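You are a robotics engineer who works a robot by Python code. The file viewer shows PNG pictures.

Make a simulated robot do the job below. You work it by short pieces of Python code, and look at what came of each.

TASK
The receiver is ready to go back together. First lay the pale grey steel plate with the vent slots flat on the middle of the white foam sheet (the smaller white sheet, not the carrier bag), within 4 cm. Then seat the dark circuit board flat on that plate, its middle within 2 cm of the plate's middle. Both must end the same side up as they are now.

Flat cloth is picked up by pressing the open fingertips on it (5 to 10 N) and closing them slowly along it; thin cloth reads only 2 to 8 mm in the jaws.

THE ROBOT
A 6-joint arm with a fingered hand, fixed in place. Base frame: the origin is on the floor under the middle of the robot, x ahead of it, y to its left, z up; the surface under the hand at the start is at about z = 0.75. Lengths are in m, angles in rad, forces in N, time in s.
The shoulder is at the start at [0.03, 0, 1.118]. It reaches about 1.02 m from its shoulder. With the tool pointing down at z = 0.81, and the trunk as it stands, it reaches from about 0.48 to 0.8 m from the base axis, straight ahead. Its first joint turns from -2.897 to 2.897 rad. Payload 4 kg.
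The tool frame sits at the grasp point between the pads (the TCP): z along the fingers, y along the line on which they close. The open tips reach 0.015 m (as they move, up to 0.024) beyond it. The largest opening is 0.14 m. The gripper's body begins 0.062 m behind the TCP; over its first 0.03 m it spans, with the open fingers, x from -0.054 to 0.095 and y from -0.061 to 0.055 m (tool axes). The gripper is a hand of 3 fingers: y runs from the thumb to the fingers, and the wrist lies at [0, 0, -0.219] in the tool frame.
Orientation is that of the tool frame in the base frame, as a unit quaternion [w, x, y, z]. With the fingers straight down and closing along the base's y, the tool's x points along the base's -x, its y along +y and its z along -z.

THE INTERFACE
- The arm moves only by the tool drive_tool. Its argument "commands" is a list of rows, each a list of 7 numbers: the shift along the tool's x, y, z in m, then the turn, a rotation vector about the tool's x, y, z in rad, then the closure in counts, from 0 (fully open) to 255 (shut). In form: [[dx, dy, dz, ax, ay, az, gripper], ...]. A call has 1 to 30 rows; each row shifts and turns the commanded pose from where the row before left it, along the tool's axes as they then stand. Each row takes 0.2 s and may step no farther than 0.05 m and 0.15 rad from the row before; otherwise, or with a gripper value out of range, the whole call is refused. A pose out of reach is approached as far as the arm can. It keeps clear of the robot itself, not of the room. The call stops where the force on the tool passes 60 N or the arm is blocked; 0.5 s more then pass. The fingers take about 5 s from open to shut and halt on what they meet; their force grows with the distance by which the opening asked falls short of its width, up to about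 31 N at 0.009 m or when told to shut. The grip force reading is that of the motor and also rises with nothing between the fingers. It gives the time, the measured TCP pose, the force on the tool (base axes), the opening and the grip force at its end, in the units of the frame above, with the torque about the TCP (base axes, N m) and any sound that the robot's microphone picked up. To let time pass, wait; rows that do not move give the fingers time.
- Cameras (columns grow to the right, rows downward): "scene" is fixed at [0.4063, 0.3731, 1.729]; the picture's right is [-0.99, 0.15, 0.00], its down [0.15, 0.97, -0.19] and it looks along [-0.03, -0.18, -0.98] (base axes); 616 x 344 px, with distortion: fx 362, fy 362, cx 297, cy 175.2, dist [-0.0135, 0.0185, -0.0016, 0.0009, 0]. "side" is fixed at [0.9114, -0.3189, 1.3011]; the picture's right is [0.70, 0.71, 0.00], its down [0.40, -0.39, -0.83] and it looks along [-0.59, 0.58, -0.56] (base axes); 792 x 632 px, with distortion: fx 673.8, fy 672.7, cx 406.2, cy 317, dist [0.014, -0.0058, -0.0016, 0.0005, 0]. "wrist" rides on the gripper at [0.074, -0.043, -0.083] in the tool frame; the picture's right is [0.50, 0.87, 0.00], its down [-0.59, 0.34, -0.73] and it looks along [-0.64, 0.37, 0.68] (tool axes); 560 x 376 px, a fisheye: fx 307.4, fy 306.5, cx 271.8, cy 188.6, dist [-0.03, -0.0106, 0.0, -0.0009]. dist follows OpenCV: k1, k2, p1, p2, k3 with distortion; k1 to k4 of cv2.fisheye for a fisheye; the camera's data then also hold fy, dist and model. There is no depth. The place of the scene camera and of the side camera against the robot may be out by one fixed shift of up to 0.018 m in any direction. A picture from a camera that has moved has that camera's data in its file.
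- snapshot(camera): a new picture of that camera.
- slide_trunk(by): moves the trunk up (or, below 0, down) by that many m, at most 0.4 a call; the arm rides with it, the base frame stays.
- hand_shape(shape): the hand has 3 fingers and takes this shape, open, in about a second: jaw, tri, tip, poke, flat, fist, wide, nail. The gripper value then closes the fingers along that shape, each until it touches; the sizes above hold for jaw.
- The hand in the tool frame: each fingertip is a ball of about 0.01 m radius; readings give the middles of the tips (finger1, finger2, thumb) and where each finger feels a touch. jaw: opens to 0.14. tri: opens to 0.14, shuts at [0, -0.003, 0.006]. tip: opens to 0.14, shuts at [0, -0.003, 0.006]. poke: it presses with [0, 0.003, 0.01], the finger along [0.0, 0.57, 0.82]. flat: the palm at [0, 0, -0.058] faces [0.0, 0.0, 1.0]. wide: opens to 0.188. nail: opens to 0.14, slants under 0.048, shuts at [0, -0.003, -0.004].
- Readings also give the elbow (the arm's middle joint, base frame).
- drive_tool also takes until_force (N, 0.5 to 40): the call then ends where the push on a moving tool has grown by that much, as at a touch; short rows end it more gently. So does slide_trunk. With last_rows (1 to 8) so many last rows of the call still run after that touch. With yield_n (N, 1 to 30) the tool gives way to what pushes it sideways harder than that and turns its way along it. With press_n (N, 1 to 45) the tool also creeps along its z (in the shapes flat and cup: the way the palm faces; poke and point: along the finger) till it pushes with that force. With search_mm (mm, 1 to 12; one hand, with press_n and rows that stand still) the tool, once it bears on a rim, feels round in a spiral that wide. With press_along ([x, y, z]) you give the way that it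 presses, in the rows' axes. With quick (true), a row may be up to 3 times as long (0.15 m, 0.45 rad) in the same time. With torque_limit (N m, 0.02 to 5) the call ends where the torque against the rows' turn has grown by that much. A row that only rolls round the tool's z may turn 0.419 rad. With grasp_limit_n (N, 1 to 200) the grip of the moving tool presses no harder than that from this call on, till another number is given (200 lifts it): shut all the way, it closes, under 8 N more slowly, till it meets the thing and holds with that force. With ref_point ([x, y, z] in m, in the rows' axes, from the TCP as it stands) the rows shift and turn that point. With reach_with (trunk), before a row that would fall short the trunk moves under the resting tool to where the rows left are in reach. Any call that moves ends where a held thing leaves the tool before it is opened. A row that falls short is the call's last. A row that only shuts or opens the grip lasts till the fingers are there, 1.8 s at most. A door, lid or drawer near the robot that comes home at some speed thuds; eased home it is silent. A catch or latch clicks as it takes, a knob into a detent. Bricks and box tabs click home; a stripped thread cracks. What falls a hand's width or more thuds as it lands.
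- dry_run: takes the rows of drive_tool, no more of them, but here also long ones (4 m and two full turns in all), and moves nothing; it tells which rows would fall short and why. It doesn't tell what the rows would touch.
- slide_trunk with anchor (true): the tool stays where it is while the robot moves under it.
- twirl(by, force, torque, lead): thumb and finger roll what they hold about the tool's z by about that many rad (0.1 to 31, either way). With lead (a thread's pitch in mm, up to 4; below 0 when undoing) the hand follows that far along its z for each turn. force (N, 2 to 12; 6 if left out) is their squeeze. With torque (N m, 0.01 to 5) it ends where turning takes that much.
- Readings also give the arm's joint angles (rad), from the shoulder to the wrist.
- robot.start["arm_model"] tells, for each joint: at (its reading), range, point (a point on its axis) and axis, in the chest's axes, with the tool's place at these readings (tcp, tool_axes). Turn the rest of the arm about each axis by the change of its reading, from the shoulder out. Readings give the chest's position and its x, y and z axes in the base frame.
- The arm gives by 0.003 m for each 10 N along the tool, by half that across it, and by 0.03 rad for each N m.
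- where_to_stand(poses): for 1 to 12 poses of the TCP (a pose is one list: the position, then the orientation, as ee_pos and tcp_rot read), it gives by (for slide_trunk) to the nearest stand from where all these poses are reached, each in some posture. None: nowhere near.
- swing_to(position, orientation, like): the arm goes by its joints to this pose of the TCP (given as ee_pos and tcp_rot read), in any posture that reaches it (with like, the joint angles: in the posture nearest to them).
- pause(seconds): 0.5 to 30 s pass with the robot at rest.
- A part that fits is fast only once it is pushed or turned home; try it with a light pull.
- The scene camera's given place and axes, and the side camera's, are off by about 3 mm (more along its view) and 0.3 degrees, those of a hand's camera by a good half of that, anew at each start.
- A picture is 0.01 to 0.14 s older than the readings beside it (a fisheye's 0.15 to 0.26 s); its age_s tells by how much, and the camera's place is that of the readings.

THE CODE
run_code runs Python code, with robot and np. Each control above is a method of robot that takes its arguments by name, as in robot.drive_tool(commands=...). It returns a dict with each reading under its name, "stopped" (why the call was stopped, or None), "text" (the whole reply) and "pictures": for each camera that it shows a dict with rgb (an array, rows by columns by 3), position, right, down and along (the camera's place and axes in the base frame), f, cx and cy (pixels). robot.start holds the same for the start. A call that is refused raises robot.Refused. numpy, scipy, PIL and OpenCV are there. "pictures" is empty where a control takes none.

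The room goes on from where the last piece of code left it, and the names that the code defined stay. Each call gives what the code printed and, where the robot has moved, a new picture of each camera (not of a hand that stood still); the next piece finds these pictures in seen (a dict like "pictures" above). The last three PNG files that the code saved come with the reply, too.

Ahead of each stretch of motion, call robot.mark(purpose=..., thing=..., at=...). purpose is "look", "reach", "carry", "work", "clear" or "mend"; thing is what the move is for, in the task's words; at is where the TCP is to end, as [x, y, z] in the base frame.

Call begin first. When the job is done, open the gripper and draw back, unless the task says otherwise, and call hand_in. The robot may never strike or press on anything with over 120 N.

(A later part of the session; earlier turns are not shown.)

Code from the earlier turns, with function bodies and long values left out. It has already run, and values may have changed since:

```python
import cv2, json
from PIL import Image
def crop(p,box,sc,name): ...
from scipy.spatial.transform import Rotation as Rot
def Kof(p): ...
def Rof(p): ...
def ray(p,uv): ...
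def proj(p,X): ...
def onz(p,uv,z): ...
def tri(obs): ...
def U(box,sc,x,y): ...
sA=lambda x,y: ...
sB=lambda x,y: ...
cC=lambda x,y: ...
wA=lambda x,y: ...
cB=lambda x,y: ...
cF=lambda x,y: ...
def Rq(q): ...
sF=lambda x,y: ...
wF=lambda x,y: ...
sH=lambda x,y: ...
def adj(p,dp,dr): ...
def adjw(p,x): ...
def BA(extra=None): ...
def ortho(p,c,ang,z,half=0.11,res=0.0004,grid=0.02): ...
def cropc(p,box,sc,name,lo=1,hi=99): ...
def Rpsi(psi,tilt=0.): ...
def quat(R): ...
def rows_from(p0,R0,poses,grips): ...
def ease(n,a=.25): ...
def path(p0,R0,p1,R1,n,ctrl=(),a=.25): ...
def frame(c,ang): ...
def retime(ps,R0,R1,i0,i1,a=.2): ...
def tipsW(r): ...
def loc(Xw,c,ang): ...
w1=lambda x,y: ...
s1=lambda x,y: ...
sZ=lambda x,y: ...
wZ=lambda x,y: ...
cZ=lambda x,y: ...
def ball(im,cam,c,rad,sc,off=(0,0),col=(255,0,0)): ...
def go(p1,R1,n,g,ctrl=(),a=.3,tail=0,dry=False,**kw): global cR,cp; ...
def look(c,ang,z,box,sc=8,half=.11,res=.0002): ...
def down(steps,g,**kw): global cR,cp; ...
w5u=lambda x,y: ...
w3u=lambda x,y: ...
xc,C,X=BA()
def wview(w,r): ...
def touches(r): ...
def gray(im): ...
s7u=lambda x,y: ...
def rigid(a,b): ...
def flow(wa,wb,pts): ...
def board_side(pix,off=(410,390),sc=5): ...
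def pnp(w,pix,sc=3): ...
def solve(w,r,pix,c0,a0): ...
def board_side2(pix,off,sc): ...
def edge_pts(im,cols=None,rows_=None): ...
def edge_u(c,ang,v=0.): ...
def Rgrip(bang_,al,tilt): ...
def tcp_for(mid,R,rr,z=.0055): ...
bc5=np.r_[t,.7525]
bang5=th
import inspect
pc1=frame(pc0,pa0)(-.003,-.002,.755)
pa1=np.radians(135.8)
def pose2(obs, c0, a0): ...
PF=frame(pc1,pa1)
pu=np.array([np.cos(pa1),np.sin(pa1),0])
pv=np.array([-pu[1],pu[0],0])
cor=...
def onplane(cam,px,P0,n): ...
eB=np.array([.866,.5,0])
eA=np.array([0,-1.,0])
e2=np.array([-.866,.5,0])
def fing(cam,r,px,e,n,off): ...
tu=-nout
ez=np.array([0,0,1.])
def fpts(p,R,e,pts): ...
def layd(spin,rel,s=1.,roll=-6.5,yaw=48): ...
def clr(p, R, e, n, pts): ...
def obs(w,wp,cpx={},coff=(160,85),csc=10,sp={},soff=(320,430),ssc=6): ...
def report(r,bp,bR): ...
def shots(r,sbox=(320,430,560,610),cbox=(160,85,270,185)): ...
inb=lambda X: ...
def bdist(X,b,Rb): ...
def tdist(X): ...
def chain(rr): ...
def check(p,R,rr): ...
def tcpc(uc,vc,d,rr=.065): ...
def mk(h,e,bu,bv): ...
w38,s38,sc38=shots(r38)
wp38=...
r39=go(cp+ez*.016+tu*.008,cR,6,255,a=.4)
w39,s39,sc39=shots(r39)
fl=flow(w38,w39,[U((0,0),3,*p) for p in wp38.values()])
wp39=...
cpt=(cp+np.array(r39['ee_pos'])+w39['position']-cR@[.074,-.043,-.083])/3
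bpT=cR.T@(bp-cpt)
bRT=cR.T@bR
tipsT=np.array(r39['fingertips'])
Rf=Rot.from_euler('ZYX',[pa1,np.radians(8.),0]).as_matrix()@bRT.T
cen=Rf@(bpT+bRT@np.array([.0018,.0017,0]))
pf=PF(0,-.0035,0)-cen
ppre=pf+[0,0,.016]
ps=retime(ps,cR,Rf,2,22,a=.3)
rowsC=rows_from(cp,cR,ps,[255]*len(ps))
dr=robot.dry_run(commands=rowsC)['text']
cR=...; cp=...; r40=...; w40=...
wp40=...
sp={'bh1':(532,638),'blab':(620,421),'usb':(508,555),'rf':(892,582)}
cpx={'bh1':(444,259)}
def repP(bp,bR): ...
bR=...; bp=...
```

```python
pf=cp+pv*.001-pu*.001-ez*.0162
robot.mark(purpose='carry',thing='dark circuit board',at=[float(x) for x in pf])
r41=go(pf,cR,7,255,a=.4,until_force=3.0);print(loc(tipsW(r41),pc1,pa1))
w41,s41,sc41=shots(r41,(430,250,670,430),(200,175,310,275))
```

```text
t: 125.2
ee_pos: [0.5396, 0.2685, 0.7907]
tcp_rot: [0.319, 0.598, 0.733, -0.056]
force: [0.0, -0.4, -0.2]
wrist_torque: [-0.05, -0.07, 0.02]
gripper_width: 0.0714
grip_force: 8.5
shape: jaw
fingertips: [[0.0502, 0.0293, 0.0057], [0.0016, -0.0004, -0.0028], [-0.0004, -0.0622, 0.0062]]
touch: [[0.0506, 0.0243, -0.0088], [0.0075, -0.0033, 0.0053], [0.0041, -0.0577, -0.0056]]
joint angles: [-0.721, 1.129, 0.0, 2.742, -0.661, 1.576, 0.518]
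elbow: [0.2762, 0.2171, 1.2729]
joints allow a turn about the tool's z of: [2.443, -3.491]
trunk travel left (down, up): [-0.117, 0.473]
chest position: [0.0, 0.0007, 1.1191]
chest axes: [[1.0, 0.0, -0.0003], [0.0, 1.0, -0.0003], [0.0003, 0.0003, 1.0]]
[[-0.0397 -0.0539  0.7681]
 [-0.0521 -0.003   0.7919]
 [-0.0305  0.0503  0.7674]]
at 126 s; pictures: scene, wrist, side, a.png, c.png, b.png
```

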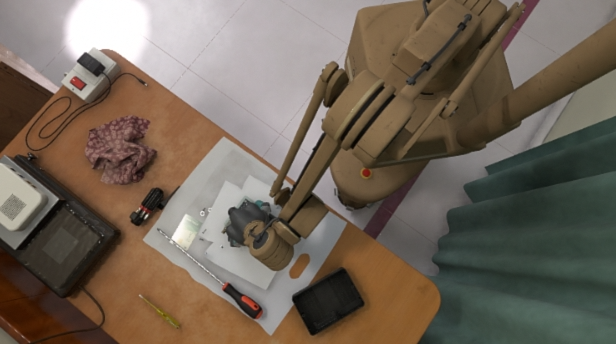

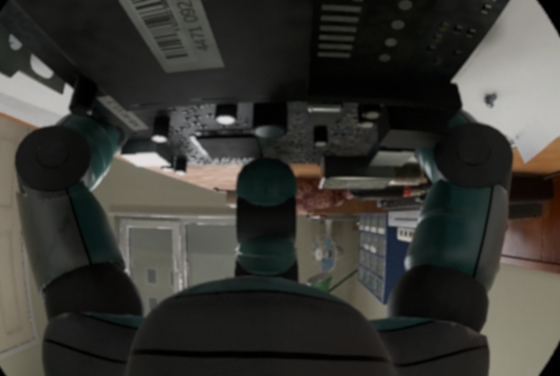

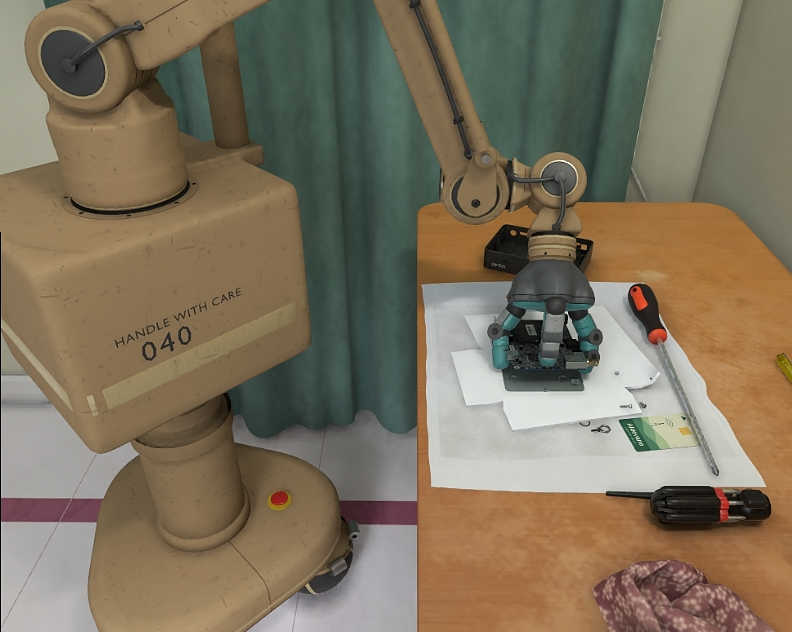

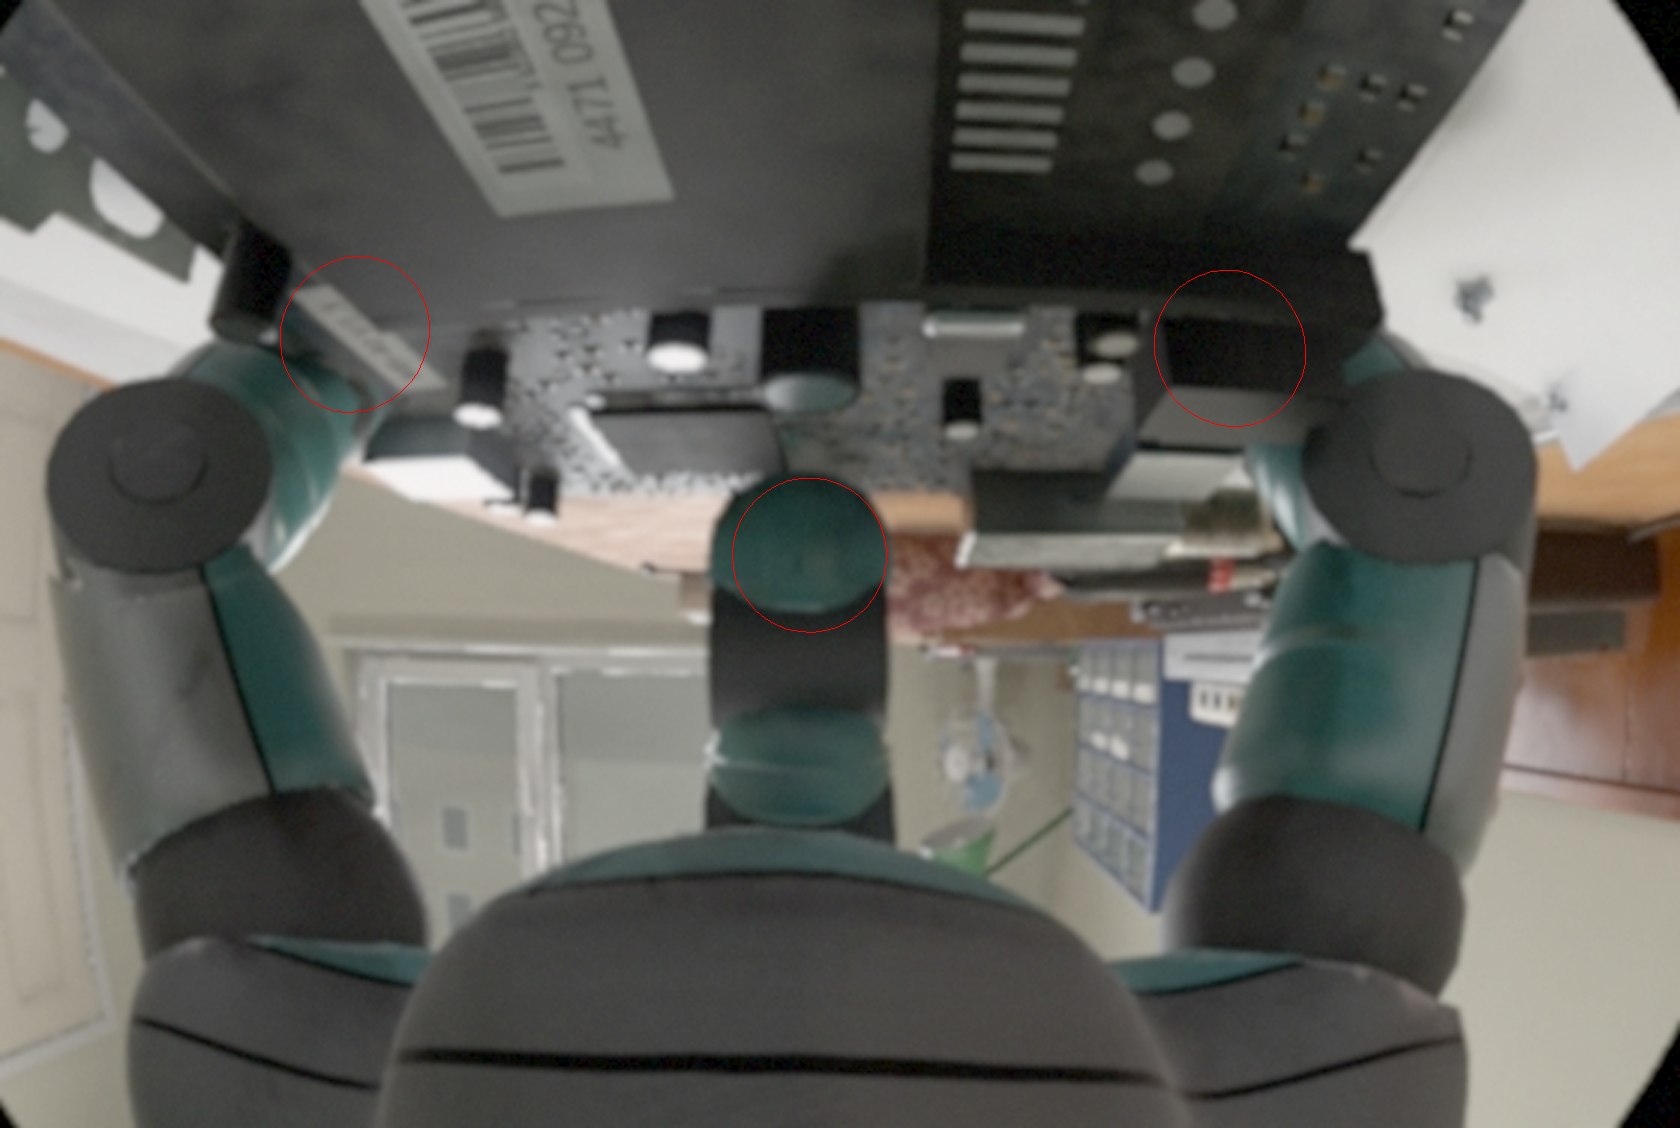

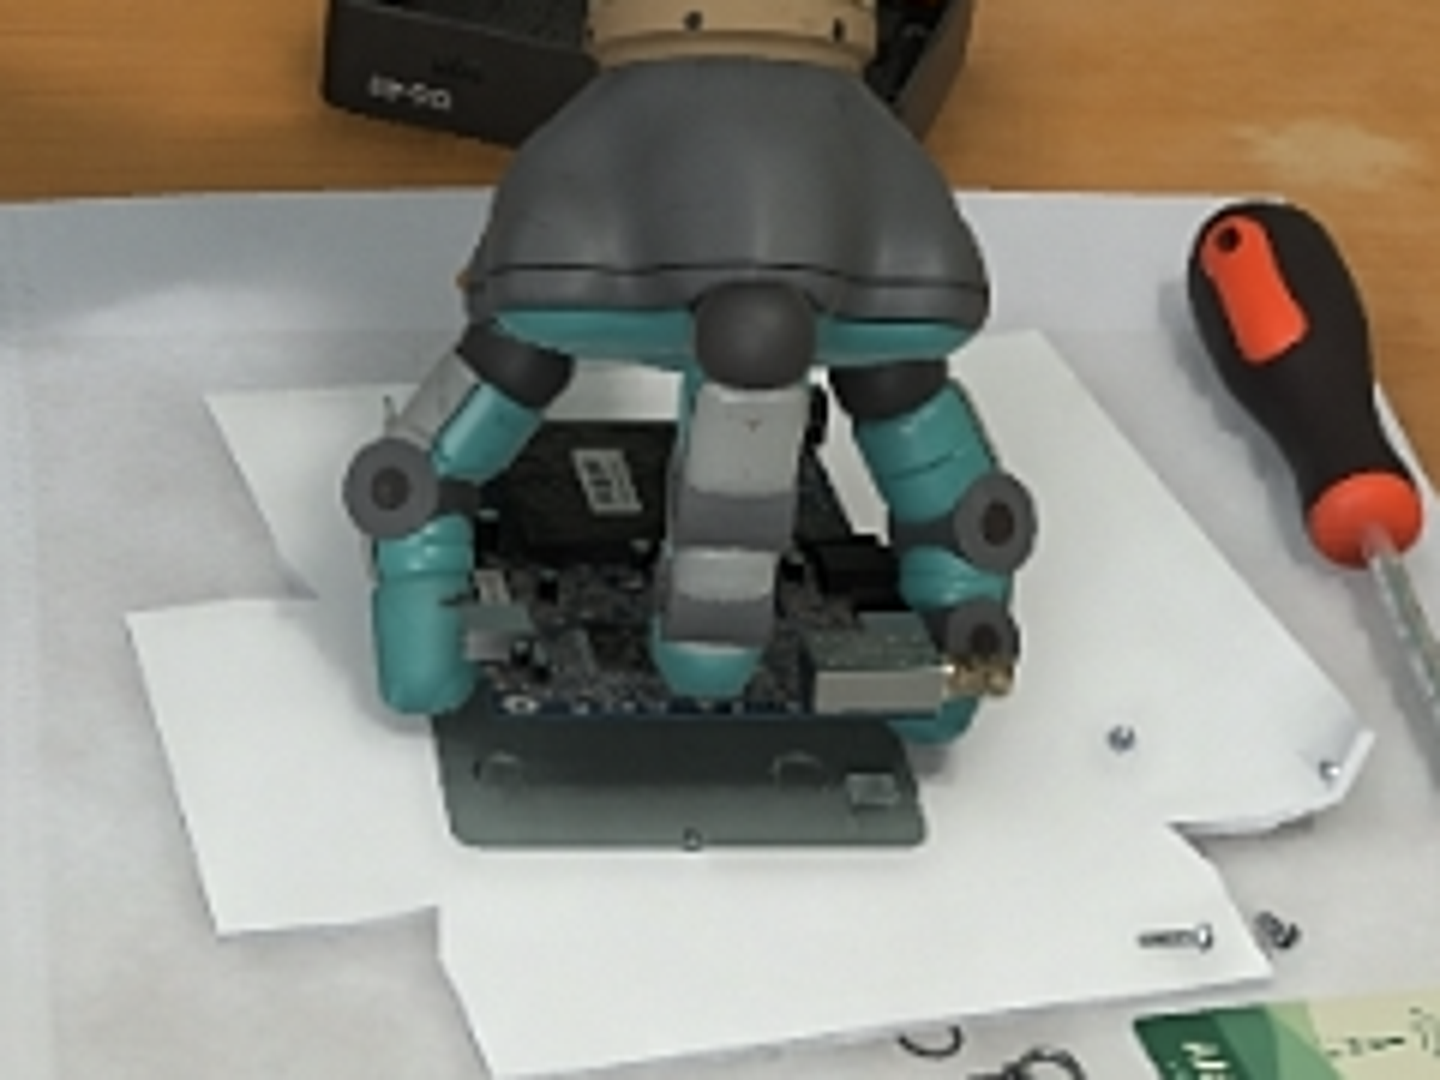

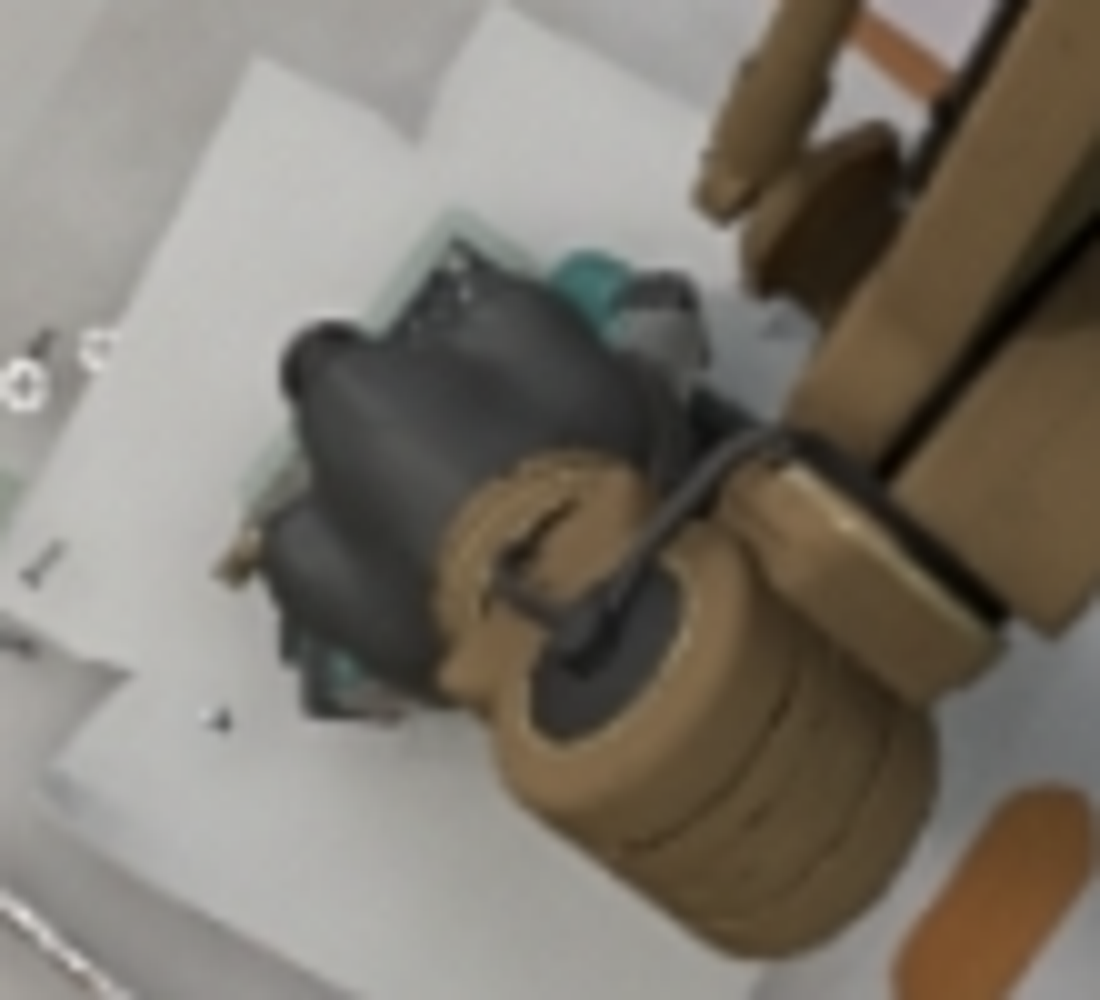

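```python
cs=[72,66,60,54,48,42,35,27,18];rise=np.array([.8,.55,.55,.55,.55,.55,.7,.9,1.2])/1000
robot.mark(purpose='clear',thing='dark circuit board',at=[float(x) for x in cp+ez*rise.sum()])
d=cR.T@ez
r42=robot.drive_tool(commands=[[*map(float,d*h),0,0,0,c] for h,c in zip(rise,cs)]);print(r42['text'])
cp=np.array(r42['ee_pos']) if r42['stopped'] else cp+ez*rise.sum()
print(loc(tipsW(r42),pc1,pa1))
w42,s42,sc42=shots(r42,(430,250,670,430),(200,175,310,275))
```

```text
t: 133.2
ee_pos: [0.5398, 0.2665, 0.797]
tcp_rot: [0.319, 0.599, 0.733, -0.056]
force: [0.0, -0.9, 0.3]
wrist_torque: [-0.01, 0.01, 0.02]
gripper_width: 0.1283
grip_force: 0.1
shape: jaw
fingertips: [[0.0655, 0.0369, 0.0057], [-0.0652, 0.0374, 0.0049], [-0.0003, -0.0747, 0.0057]]
joint angles: [-0.717, 1.11, 0.0, 2.731, -0.66, 1.574, 0.517]
elbow: [0.2777, 0.216, 1.2796]
joints allow a turn about the tool's z of: [2.443, -3.491]
trunk travel left (down, up): [-0.117, 0.473]
chest position: [0.0, 0.0006, 1.1191]
chest axes: [[1.0, 0.0, -0.0003], [0.0, 1.0, -0.0002], [0.0003, 0.0002, 1.0]]
[[-0.0349 -0.0674  0.7686]
 [-0.1188  0.0038  0.8392]
 [-0.0258  0.0619  0.7703]]
at 133 s; pictures: scene, wrist, side, a.png, c.png, b.png
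```

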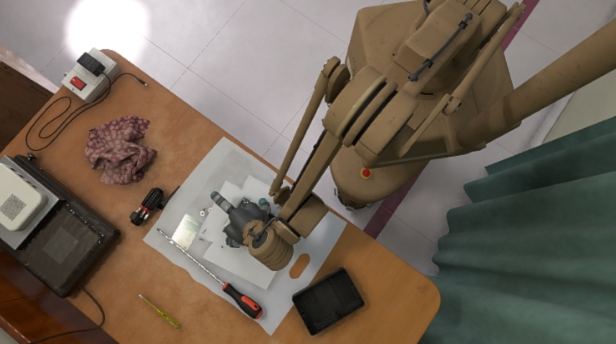

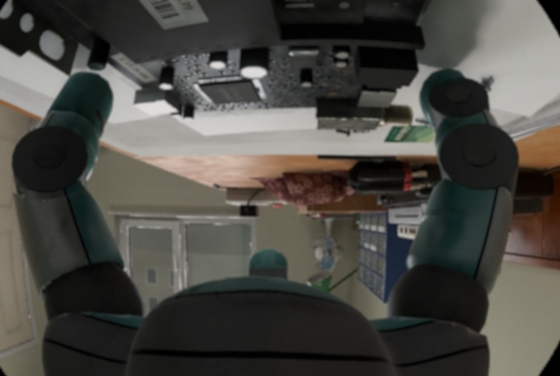

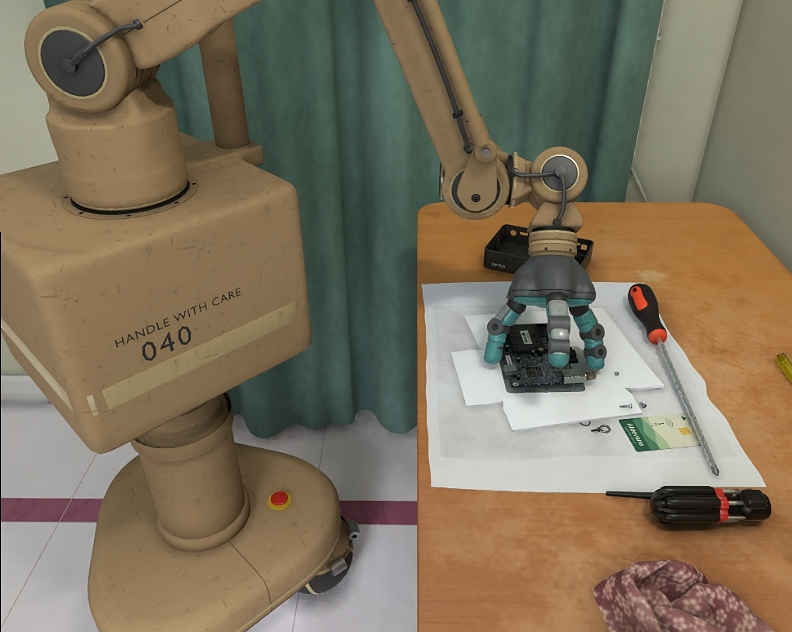

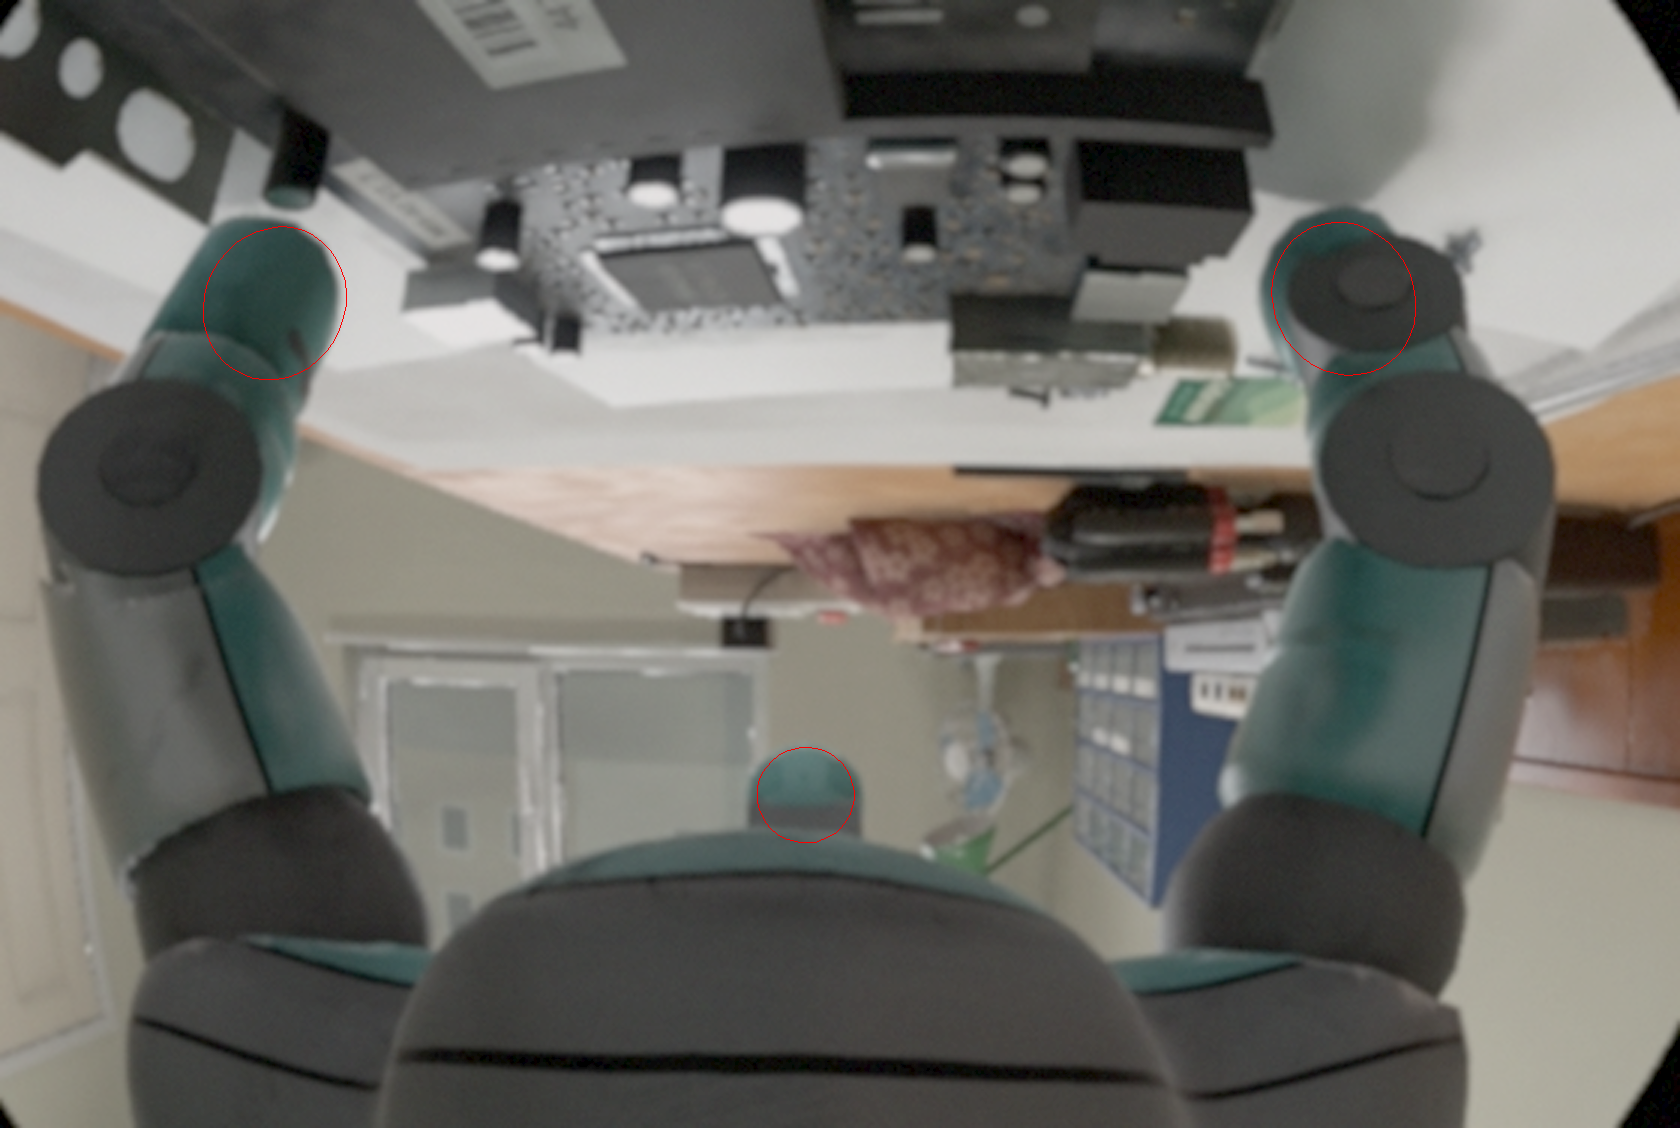

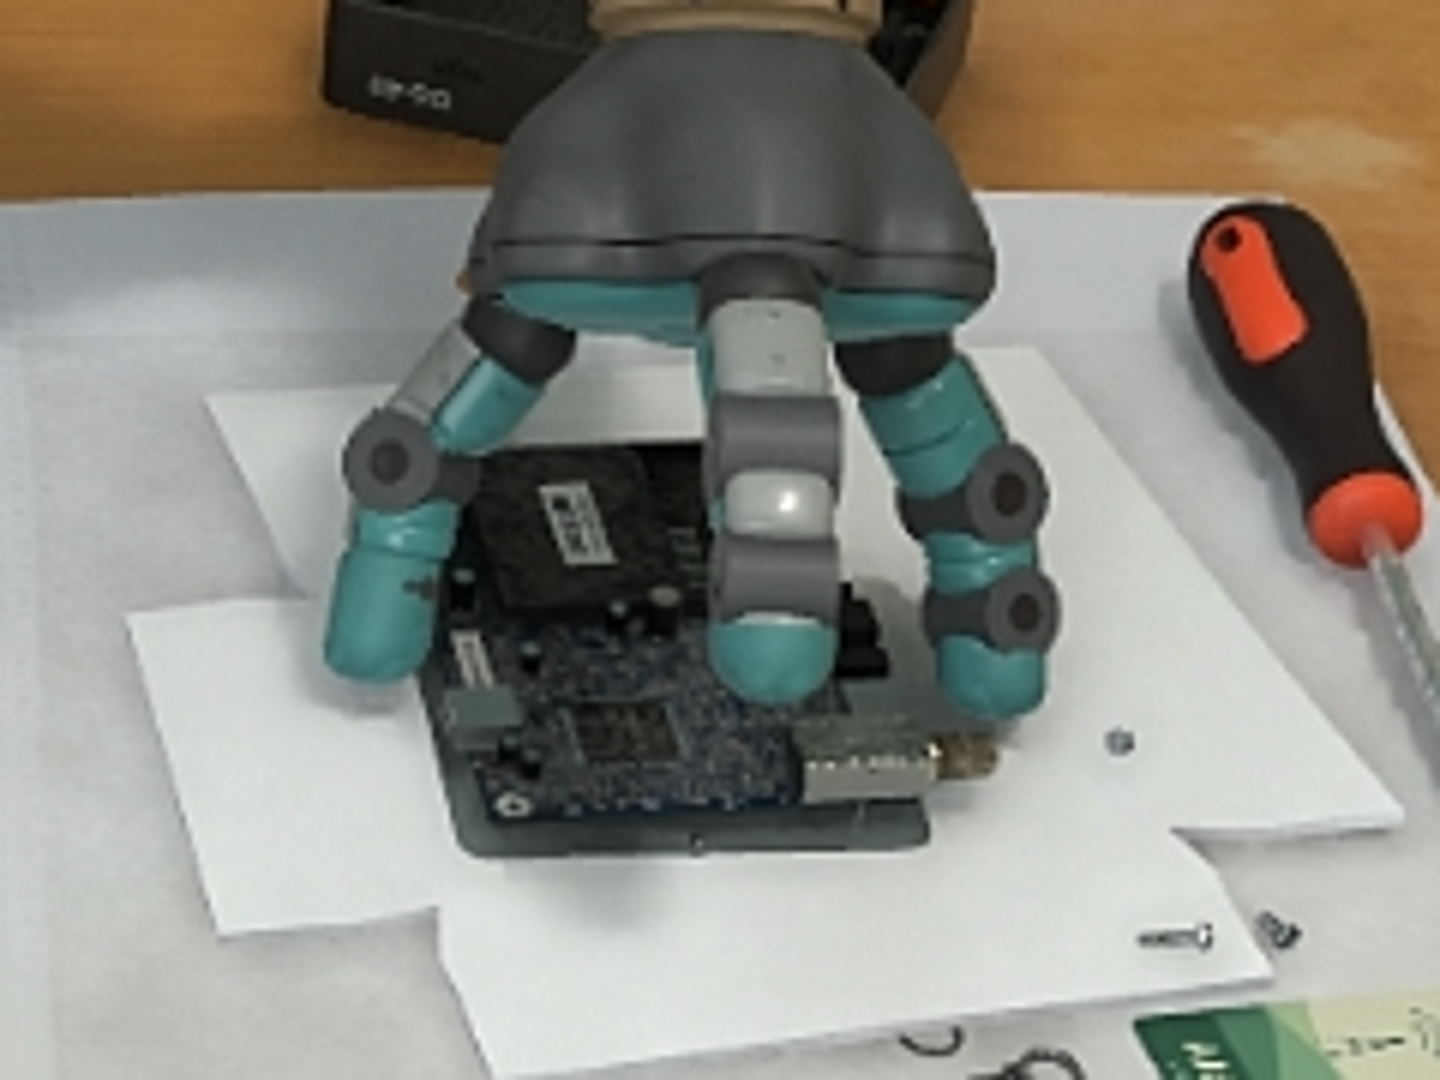

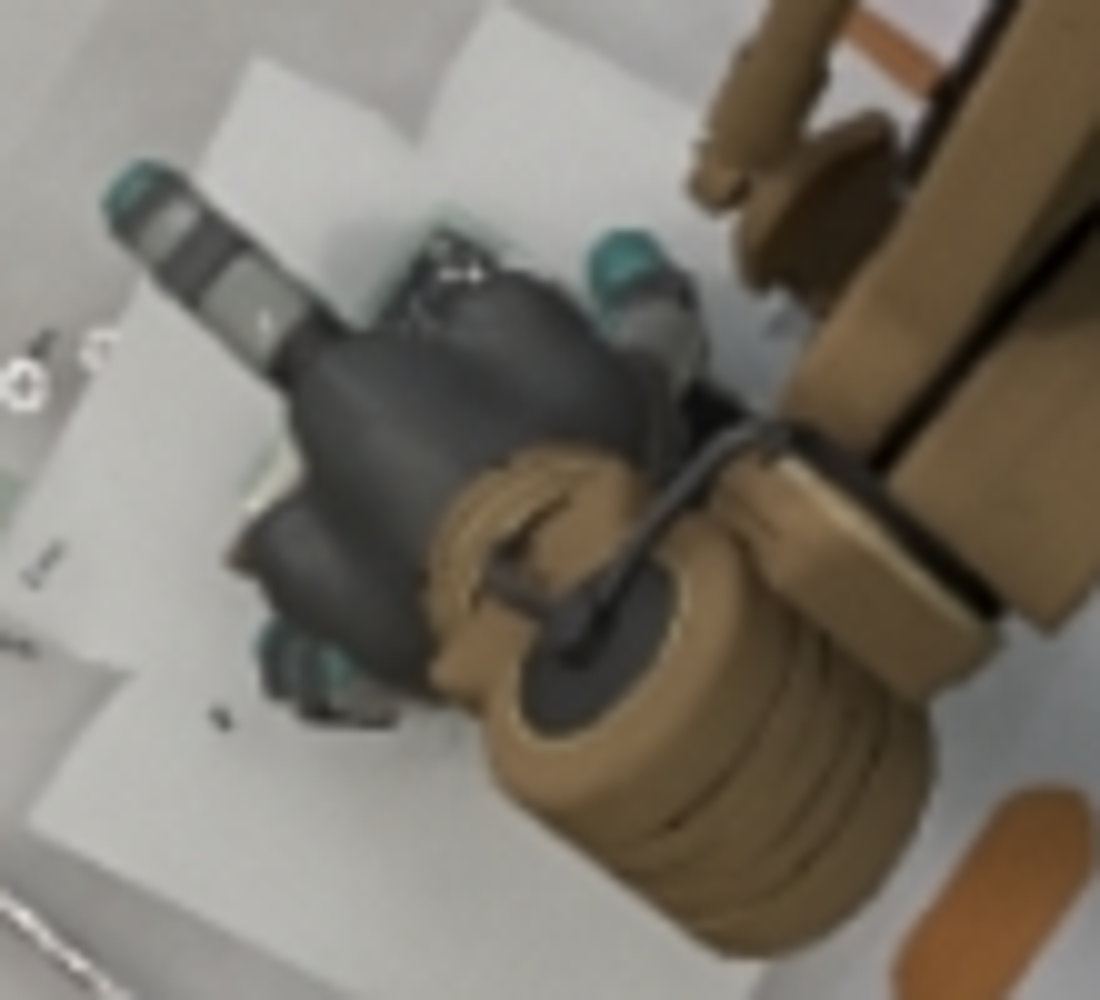

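```python
wp42={'bcap':(762,215),'cap2':(290,198),'dot1':(1033,15),'bchip':(695,279),'usb':(473,324),'hdmi':(1126,296),'rf':(1045,370)}
sp={'bh1':(511,805),'blab':(578,523),'bcap':(665,597),'cap2':(463,576),'bchip':(627,731),'usb':(483,708),'rf':(862,738)};cpx={'bh1':(449,246)}
for o in (obs(w42,wp42),obs(w42,{},cpx,(200,175),10,sp,(430,250),6),obs(w42,wp42,cpx,(200,175),10,sp,(430,250),6)):
    bp,bR=pose2(o,pc1+[0,0,.01],pa1);repP(bp,bR)
```

```text
board [0.5034 0.2985 0.7618] yaw,pitch,roll [139.7    0.25   0.05] rms 0.53
 corners (plate frame) [[-70.1, -46.9, 760.4], [-76.3, 44.4, 760.5], [57.1, 53.5, 759.9], [63.3, -37.7, 759.9], [32.5, 47.7, 760.1], [-35.3, 30.7, 760.3]] centre [[ -6.6   3.3 761.8]]
board [0.503  0.3031 0.7614] yaw,pitch,roll [139.19   0.18  -0.92] rms 0.24
 corners (plate frame) [[-67.0, -49.3, 760.7], [-72.4, 42.0, 759.2], [61.1, 49.9, 758.8], [66.5, -41.4, 760.3], [36.4, 44.3, 759.0], [-31.5, 27.9, 759.4]] centre [[ -3.    0.3 761.4]]
board [0.5032 0.2989 0.7621] yaw,pitch,roll [139.72   0.21   0.09] rms 1.04
 corners (plate frame) [[-69.6, -47.0, 760.7], [-75.8, 44.2, 760.8], [57.6, 53.4, 760.4], [63.8, -37.9, 760.2], [33.0, 47.5, 760.4], [-34.8, 30.5, 760.7]] centre [[ -6.    3.1 762.1]]
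at 133 s; pictures: none, as the robot has not moved
```

```python
pend=np.array([0.51,0.13,0.96]);zt=cR[:,2];a_=np.cross(zt,[0,0,-1]);Rend=Rot.from_rotvec(a_/np.linalg.norm(a_)*np.arccos(-zt[2])).as_matrix()@cR
ps=retime(path(cp,cR,pend,Rend,13,ctrl=[cp+[0,0,.12]],a=.35),cR,Rend,2,13,a=.3)
print([round(float(min(fpts(p,R,e,[(77,6)])[0][2] for e in (eA,eB,e2))),3) for p,R in ps])
rows=rows_from(cp,cR,ps,[18]*3+[0]*10);dr=robot.dry_run(commands=rows)['text'];print(dr)
if dr.startswith('every row'):
    robot.mark(purpose='clear',thing='dark circuit board',at=[float(x) for x in pend])
    r43=robot.drive_tool(commands=rows);print(r43['text']);cp,cR=pend,Rend
    s43=robot.snapshot(camera='side')['pictures']['side'];sc43=robot.snapshot(camera='scene')['pictures']['scene']
    Image.fromarray(ortho({**C['scene'],'rgb':sc43['rgb']},pc1,pa1,0.755,half=.2,res=.00035,grid=.02)).save('a.png')
    Image.fromarray(ortho({**C['scene'],'rgb':sc43['rgb']},pc1,pa1,0.759,half=.1,res=.0002,grid=.01)).save('b.png')
    crop(s43,(470,295,620,410),9,'c.png')
```

```text
[0.771, 0.781, 0.796, 0.818, 0.845, 0.871, 0.893, 0.913, 0.929, 0.941, 0.948, 0.953, 0.954]
every row is in reach
fingertips at the last pose, as now bent (base frame): [[0.532, 0.2, 0.954], [0.559, 0.073, 0.955], [0.435, 0.114, 0.955]]
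t: 136.3
ee_pos: [0.5086, 0.1291, 0.9593]
tcp_rot: [0.004, 0.629, 0.777, 0.001]
force: [-0.8, 0.2, -0.6]
wrist_torque: [0.0, 0.0, -0.01]
gripper_width: 0.1386
grip_force: 0.1
shape: jaw
fingertips: [[0.0694, 0.0403, 0.0055], [-0.0689, 0.0401, 0.0059], [-0.0001, -0.0799, 0.0055]]
joint angles: [-0.265, 0.51, 0.0, 2.438, -0.005, 1.566, 0.056]
elbow: [0.2005, 0.0459, 1.4371]
joints allow a turn about the tool's z of: [2.793, -2.967]
trunk travel left (down, up): [-0.117, 0.473]
chest position: [-0.0001, 0.0006, 1.1191]
chest axes: [[1.0, 0.0, -0.0001], [0.0, 1.0, -0.0002], [0.0001, 0.0002, 1.0]]
at 136 s; pictures: scene, wrist, side, a.png, b.png, c.png
```

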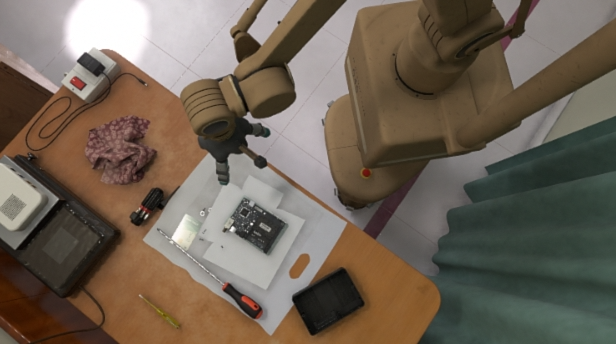

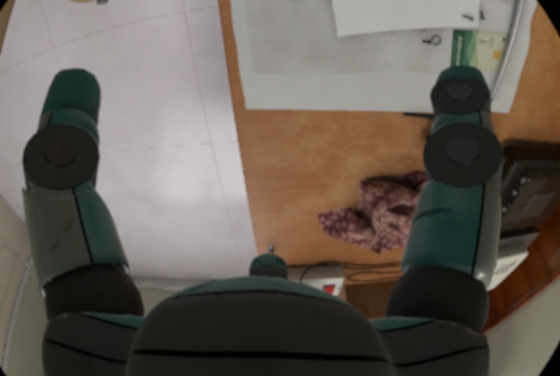

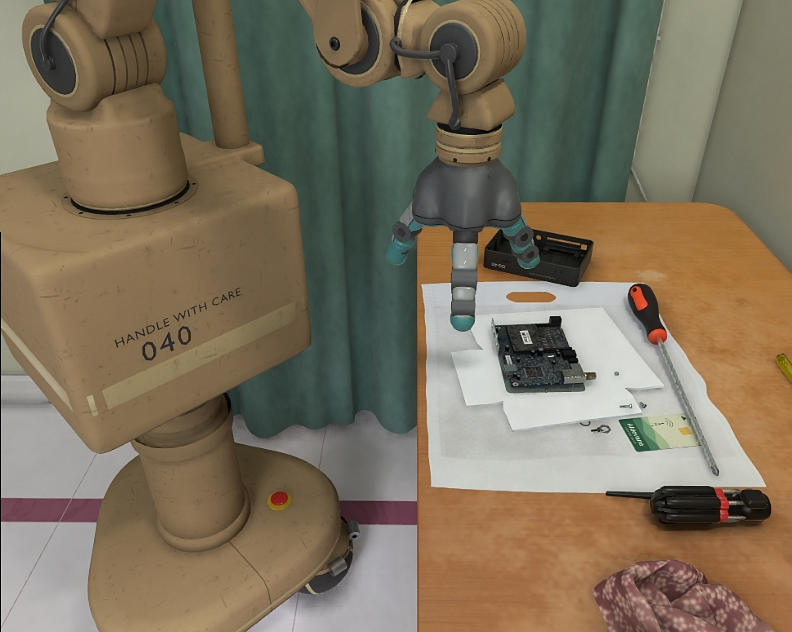

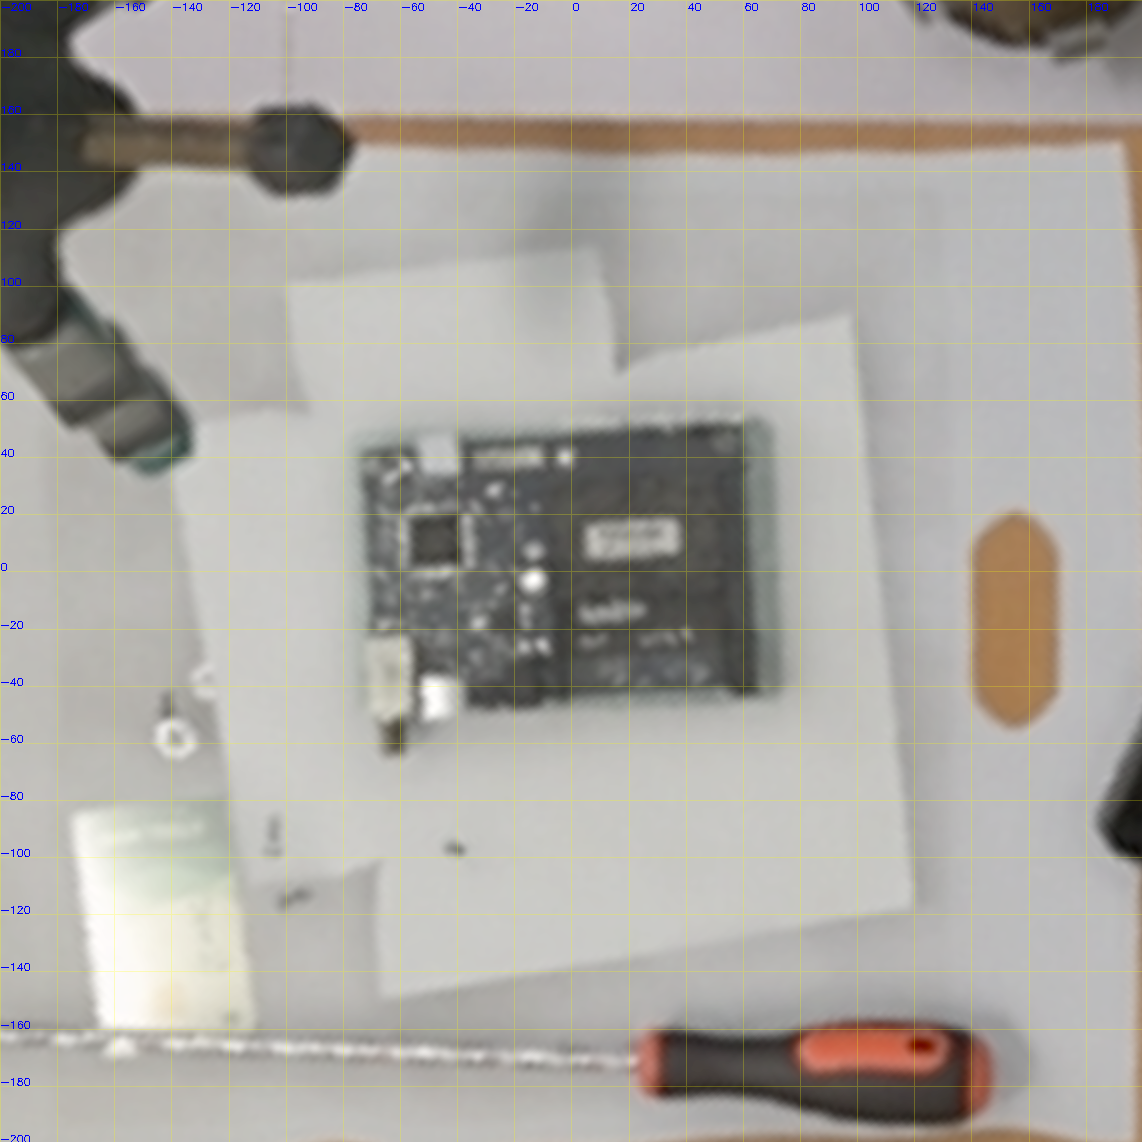

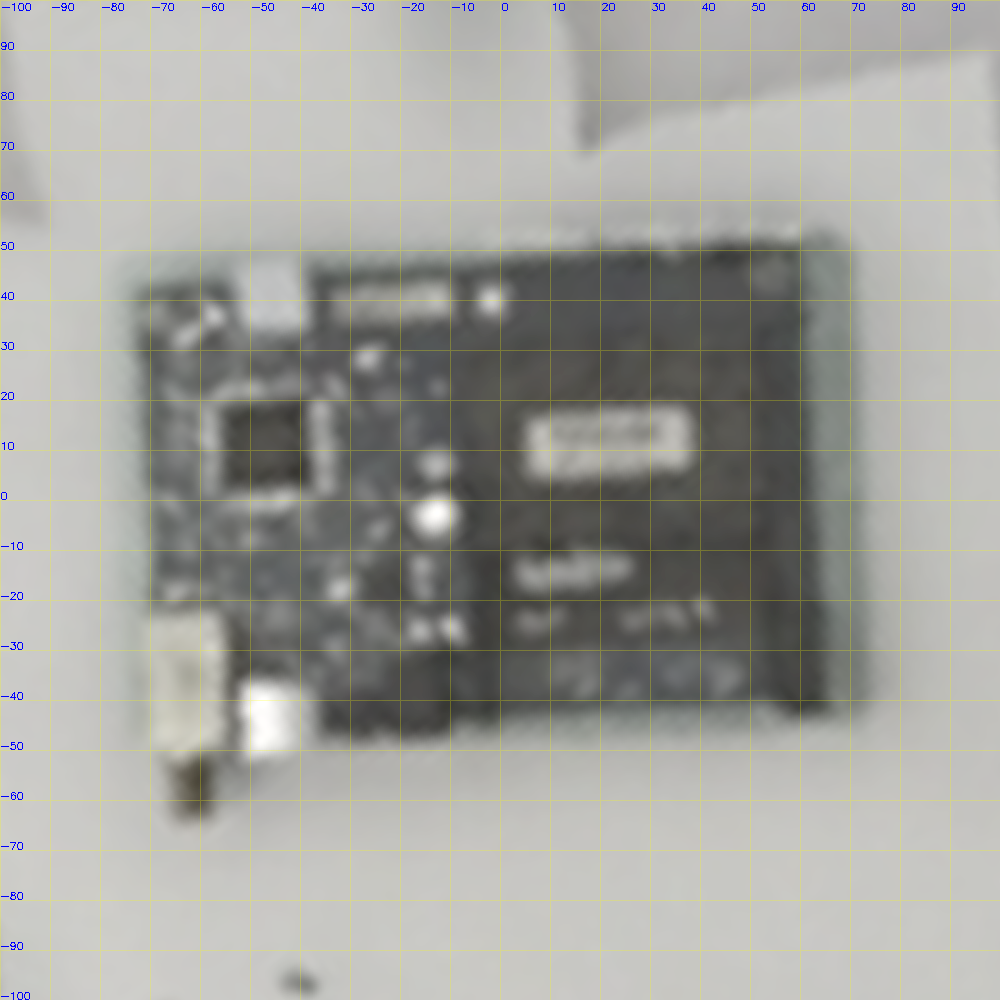

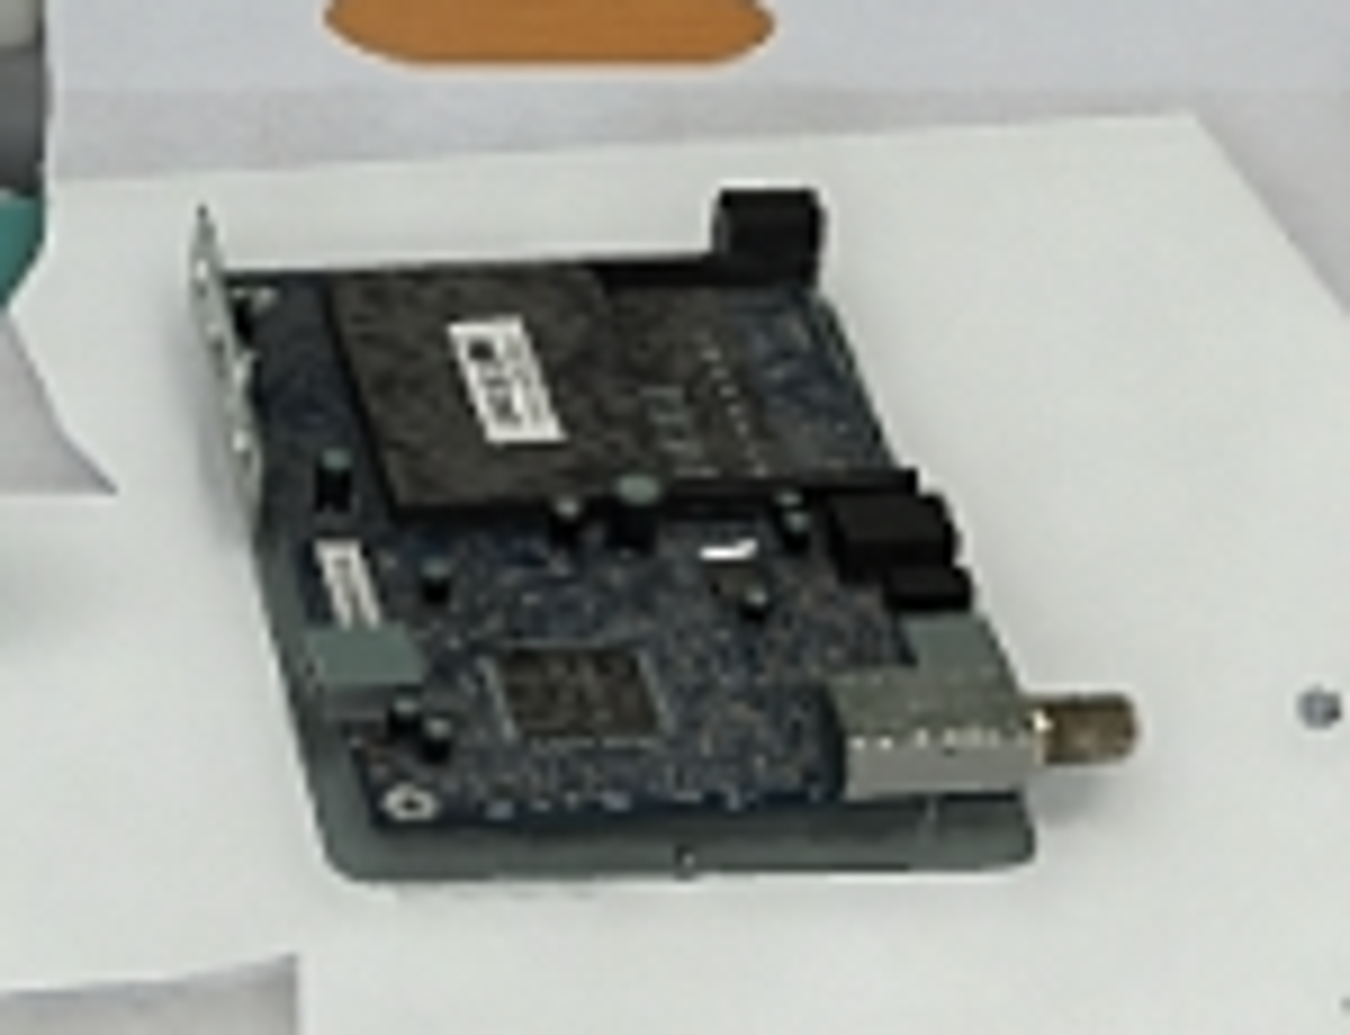

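```python
poly=np.array([(-100,101),(8,114),(16,70),(98,90),(120,-117),(-66,-150),(-68,-101),(-115,-109),(-142,52),(-93,56)],np.float32)
m=cv2.moments(poly);fcen=np.array([m['m10'],m['m01']])/m['m00'];rc=np.array(cv2.minAreaRect(poly)[0])
plc=np.array([-2.2,2.0])
sp={'bh1':(410,803),'blab':(506,381),'bcap':(639,488),'cap2':(336,461),'bchip':(582,692),'usb':(365,656),'rf':(935,705),'bh2':(262,297)}
o=obs(None,{},{},sp=sp,soff=(470,295),ssc=9)+[(C['scene'],k,proj(C['scene'],PF(u/1000,v/1000,.759)[None])[0]) for k,(u,v) in {'bcap':(-13,-2.6),'cap2':(-1.8,39.8),'blab':(21.6,11.4),'bchip':(-47.2,10.8),'bh2':(53.5,45.3)}.items()]
bp,bR=pose2(o,pc1+[0,0,.01],pa1);repP(bp,bR);bcn=loc(bp+bR@[.0018,.0017,0],pc1,pa1)[0,:2]*1000
print('plate-foam',np.linalg.norm(plc-fcen),np.linalg.norm(plc-rc),'board-plate',np.linalg.norm(bcn-plc))
S0=robot.start['pictures']
Image.fromarray(cv2.resize(np.vstack([S0['scene']['rgb'],sc43['rgb']]),None,fx=2,fy=2,interpolation=cv2.INTER_CUBIC)).save('a.png')
Image.fromarray(cv2.resize(np.hstack([S0['side']['rgb'][180:,400:],s43['rgb'][180:,400:]]),None,fx=2,fy=2,interpolation=cv2.INTER_CUBIC)).save('b.png')
```

```text
board [0.5043 0.3014 0.7629] yaw,pitch,roll [139.24   0.19  -0.75] rms 0.19
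 corners (plate frame) [[-69.0, -49.1, 762.1], [-74.5, 42.2, 760.9], [58.9, 50.2, 760.5], [64.4, -41.1, 761.6], [34.3, 44.6, 760.6], [-33.6, 28.2, 761.0]] centre [[ -5.1   0.5 762.9]]
plate-foam 21.568321505131617 20.18875574511994 board-plate 3.2376503887015144
at 136 s; pictures: a.png, b.png
```

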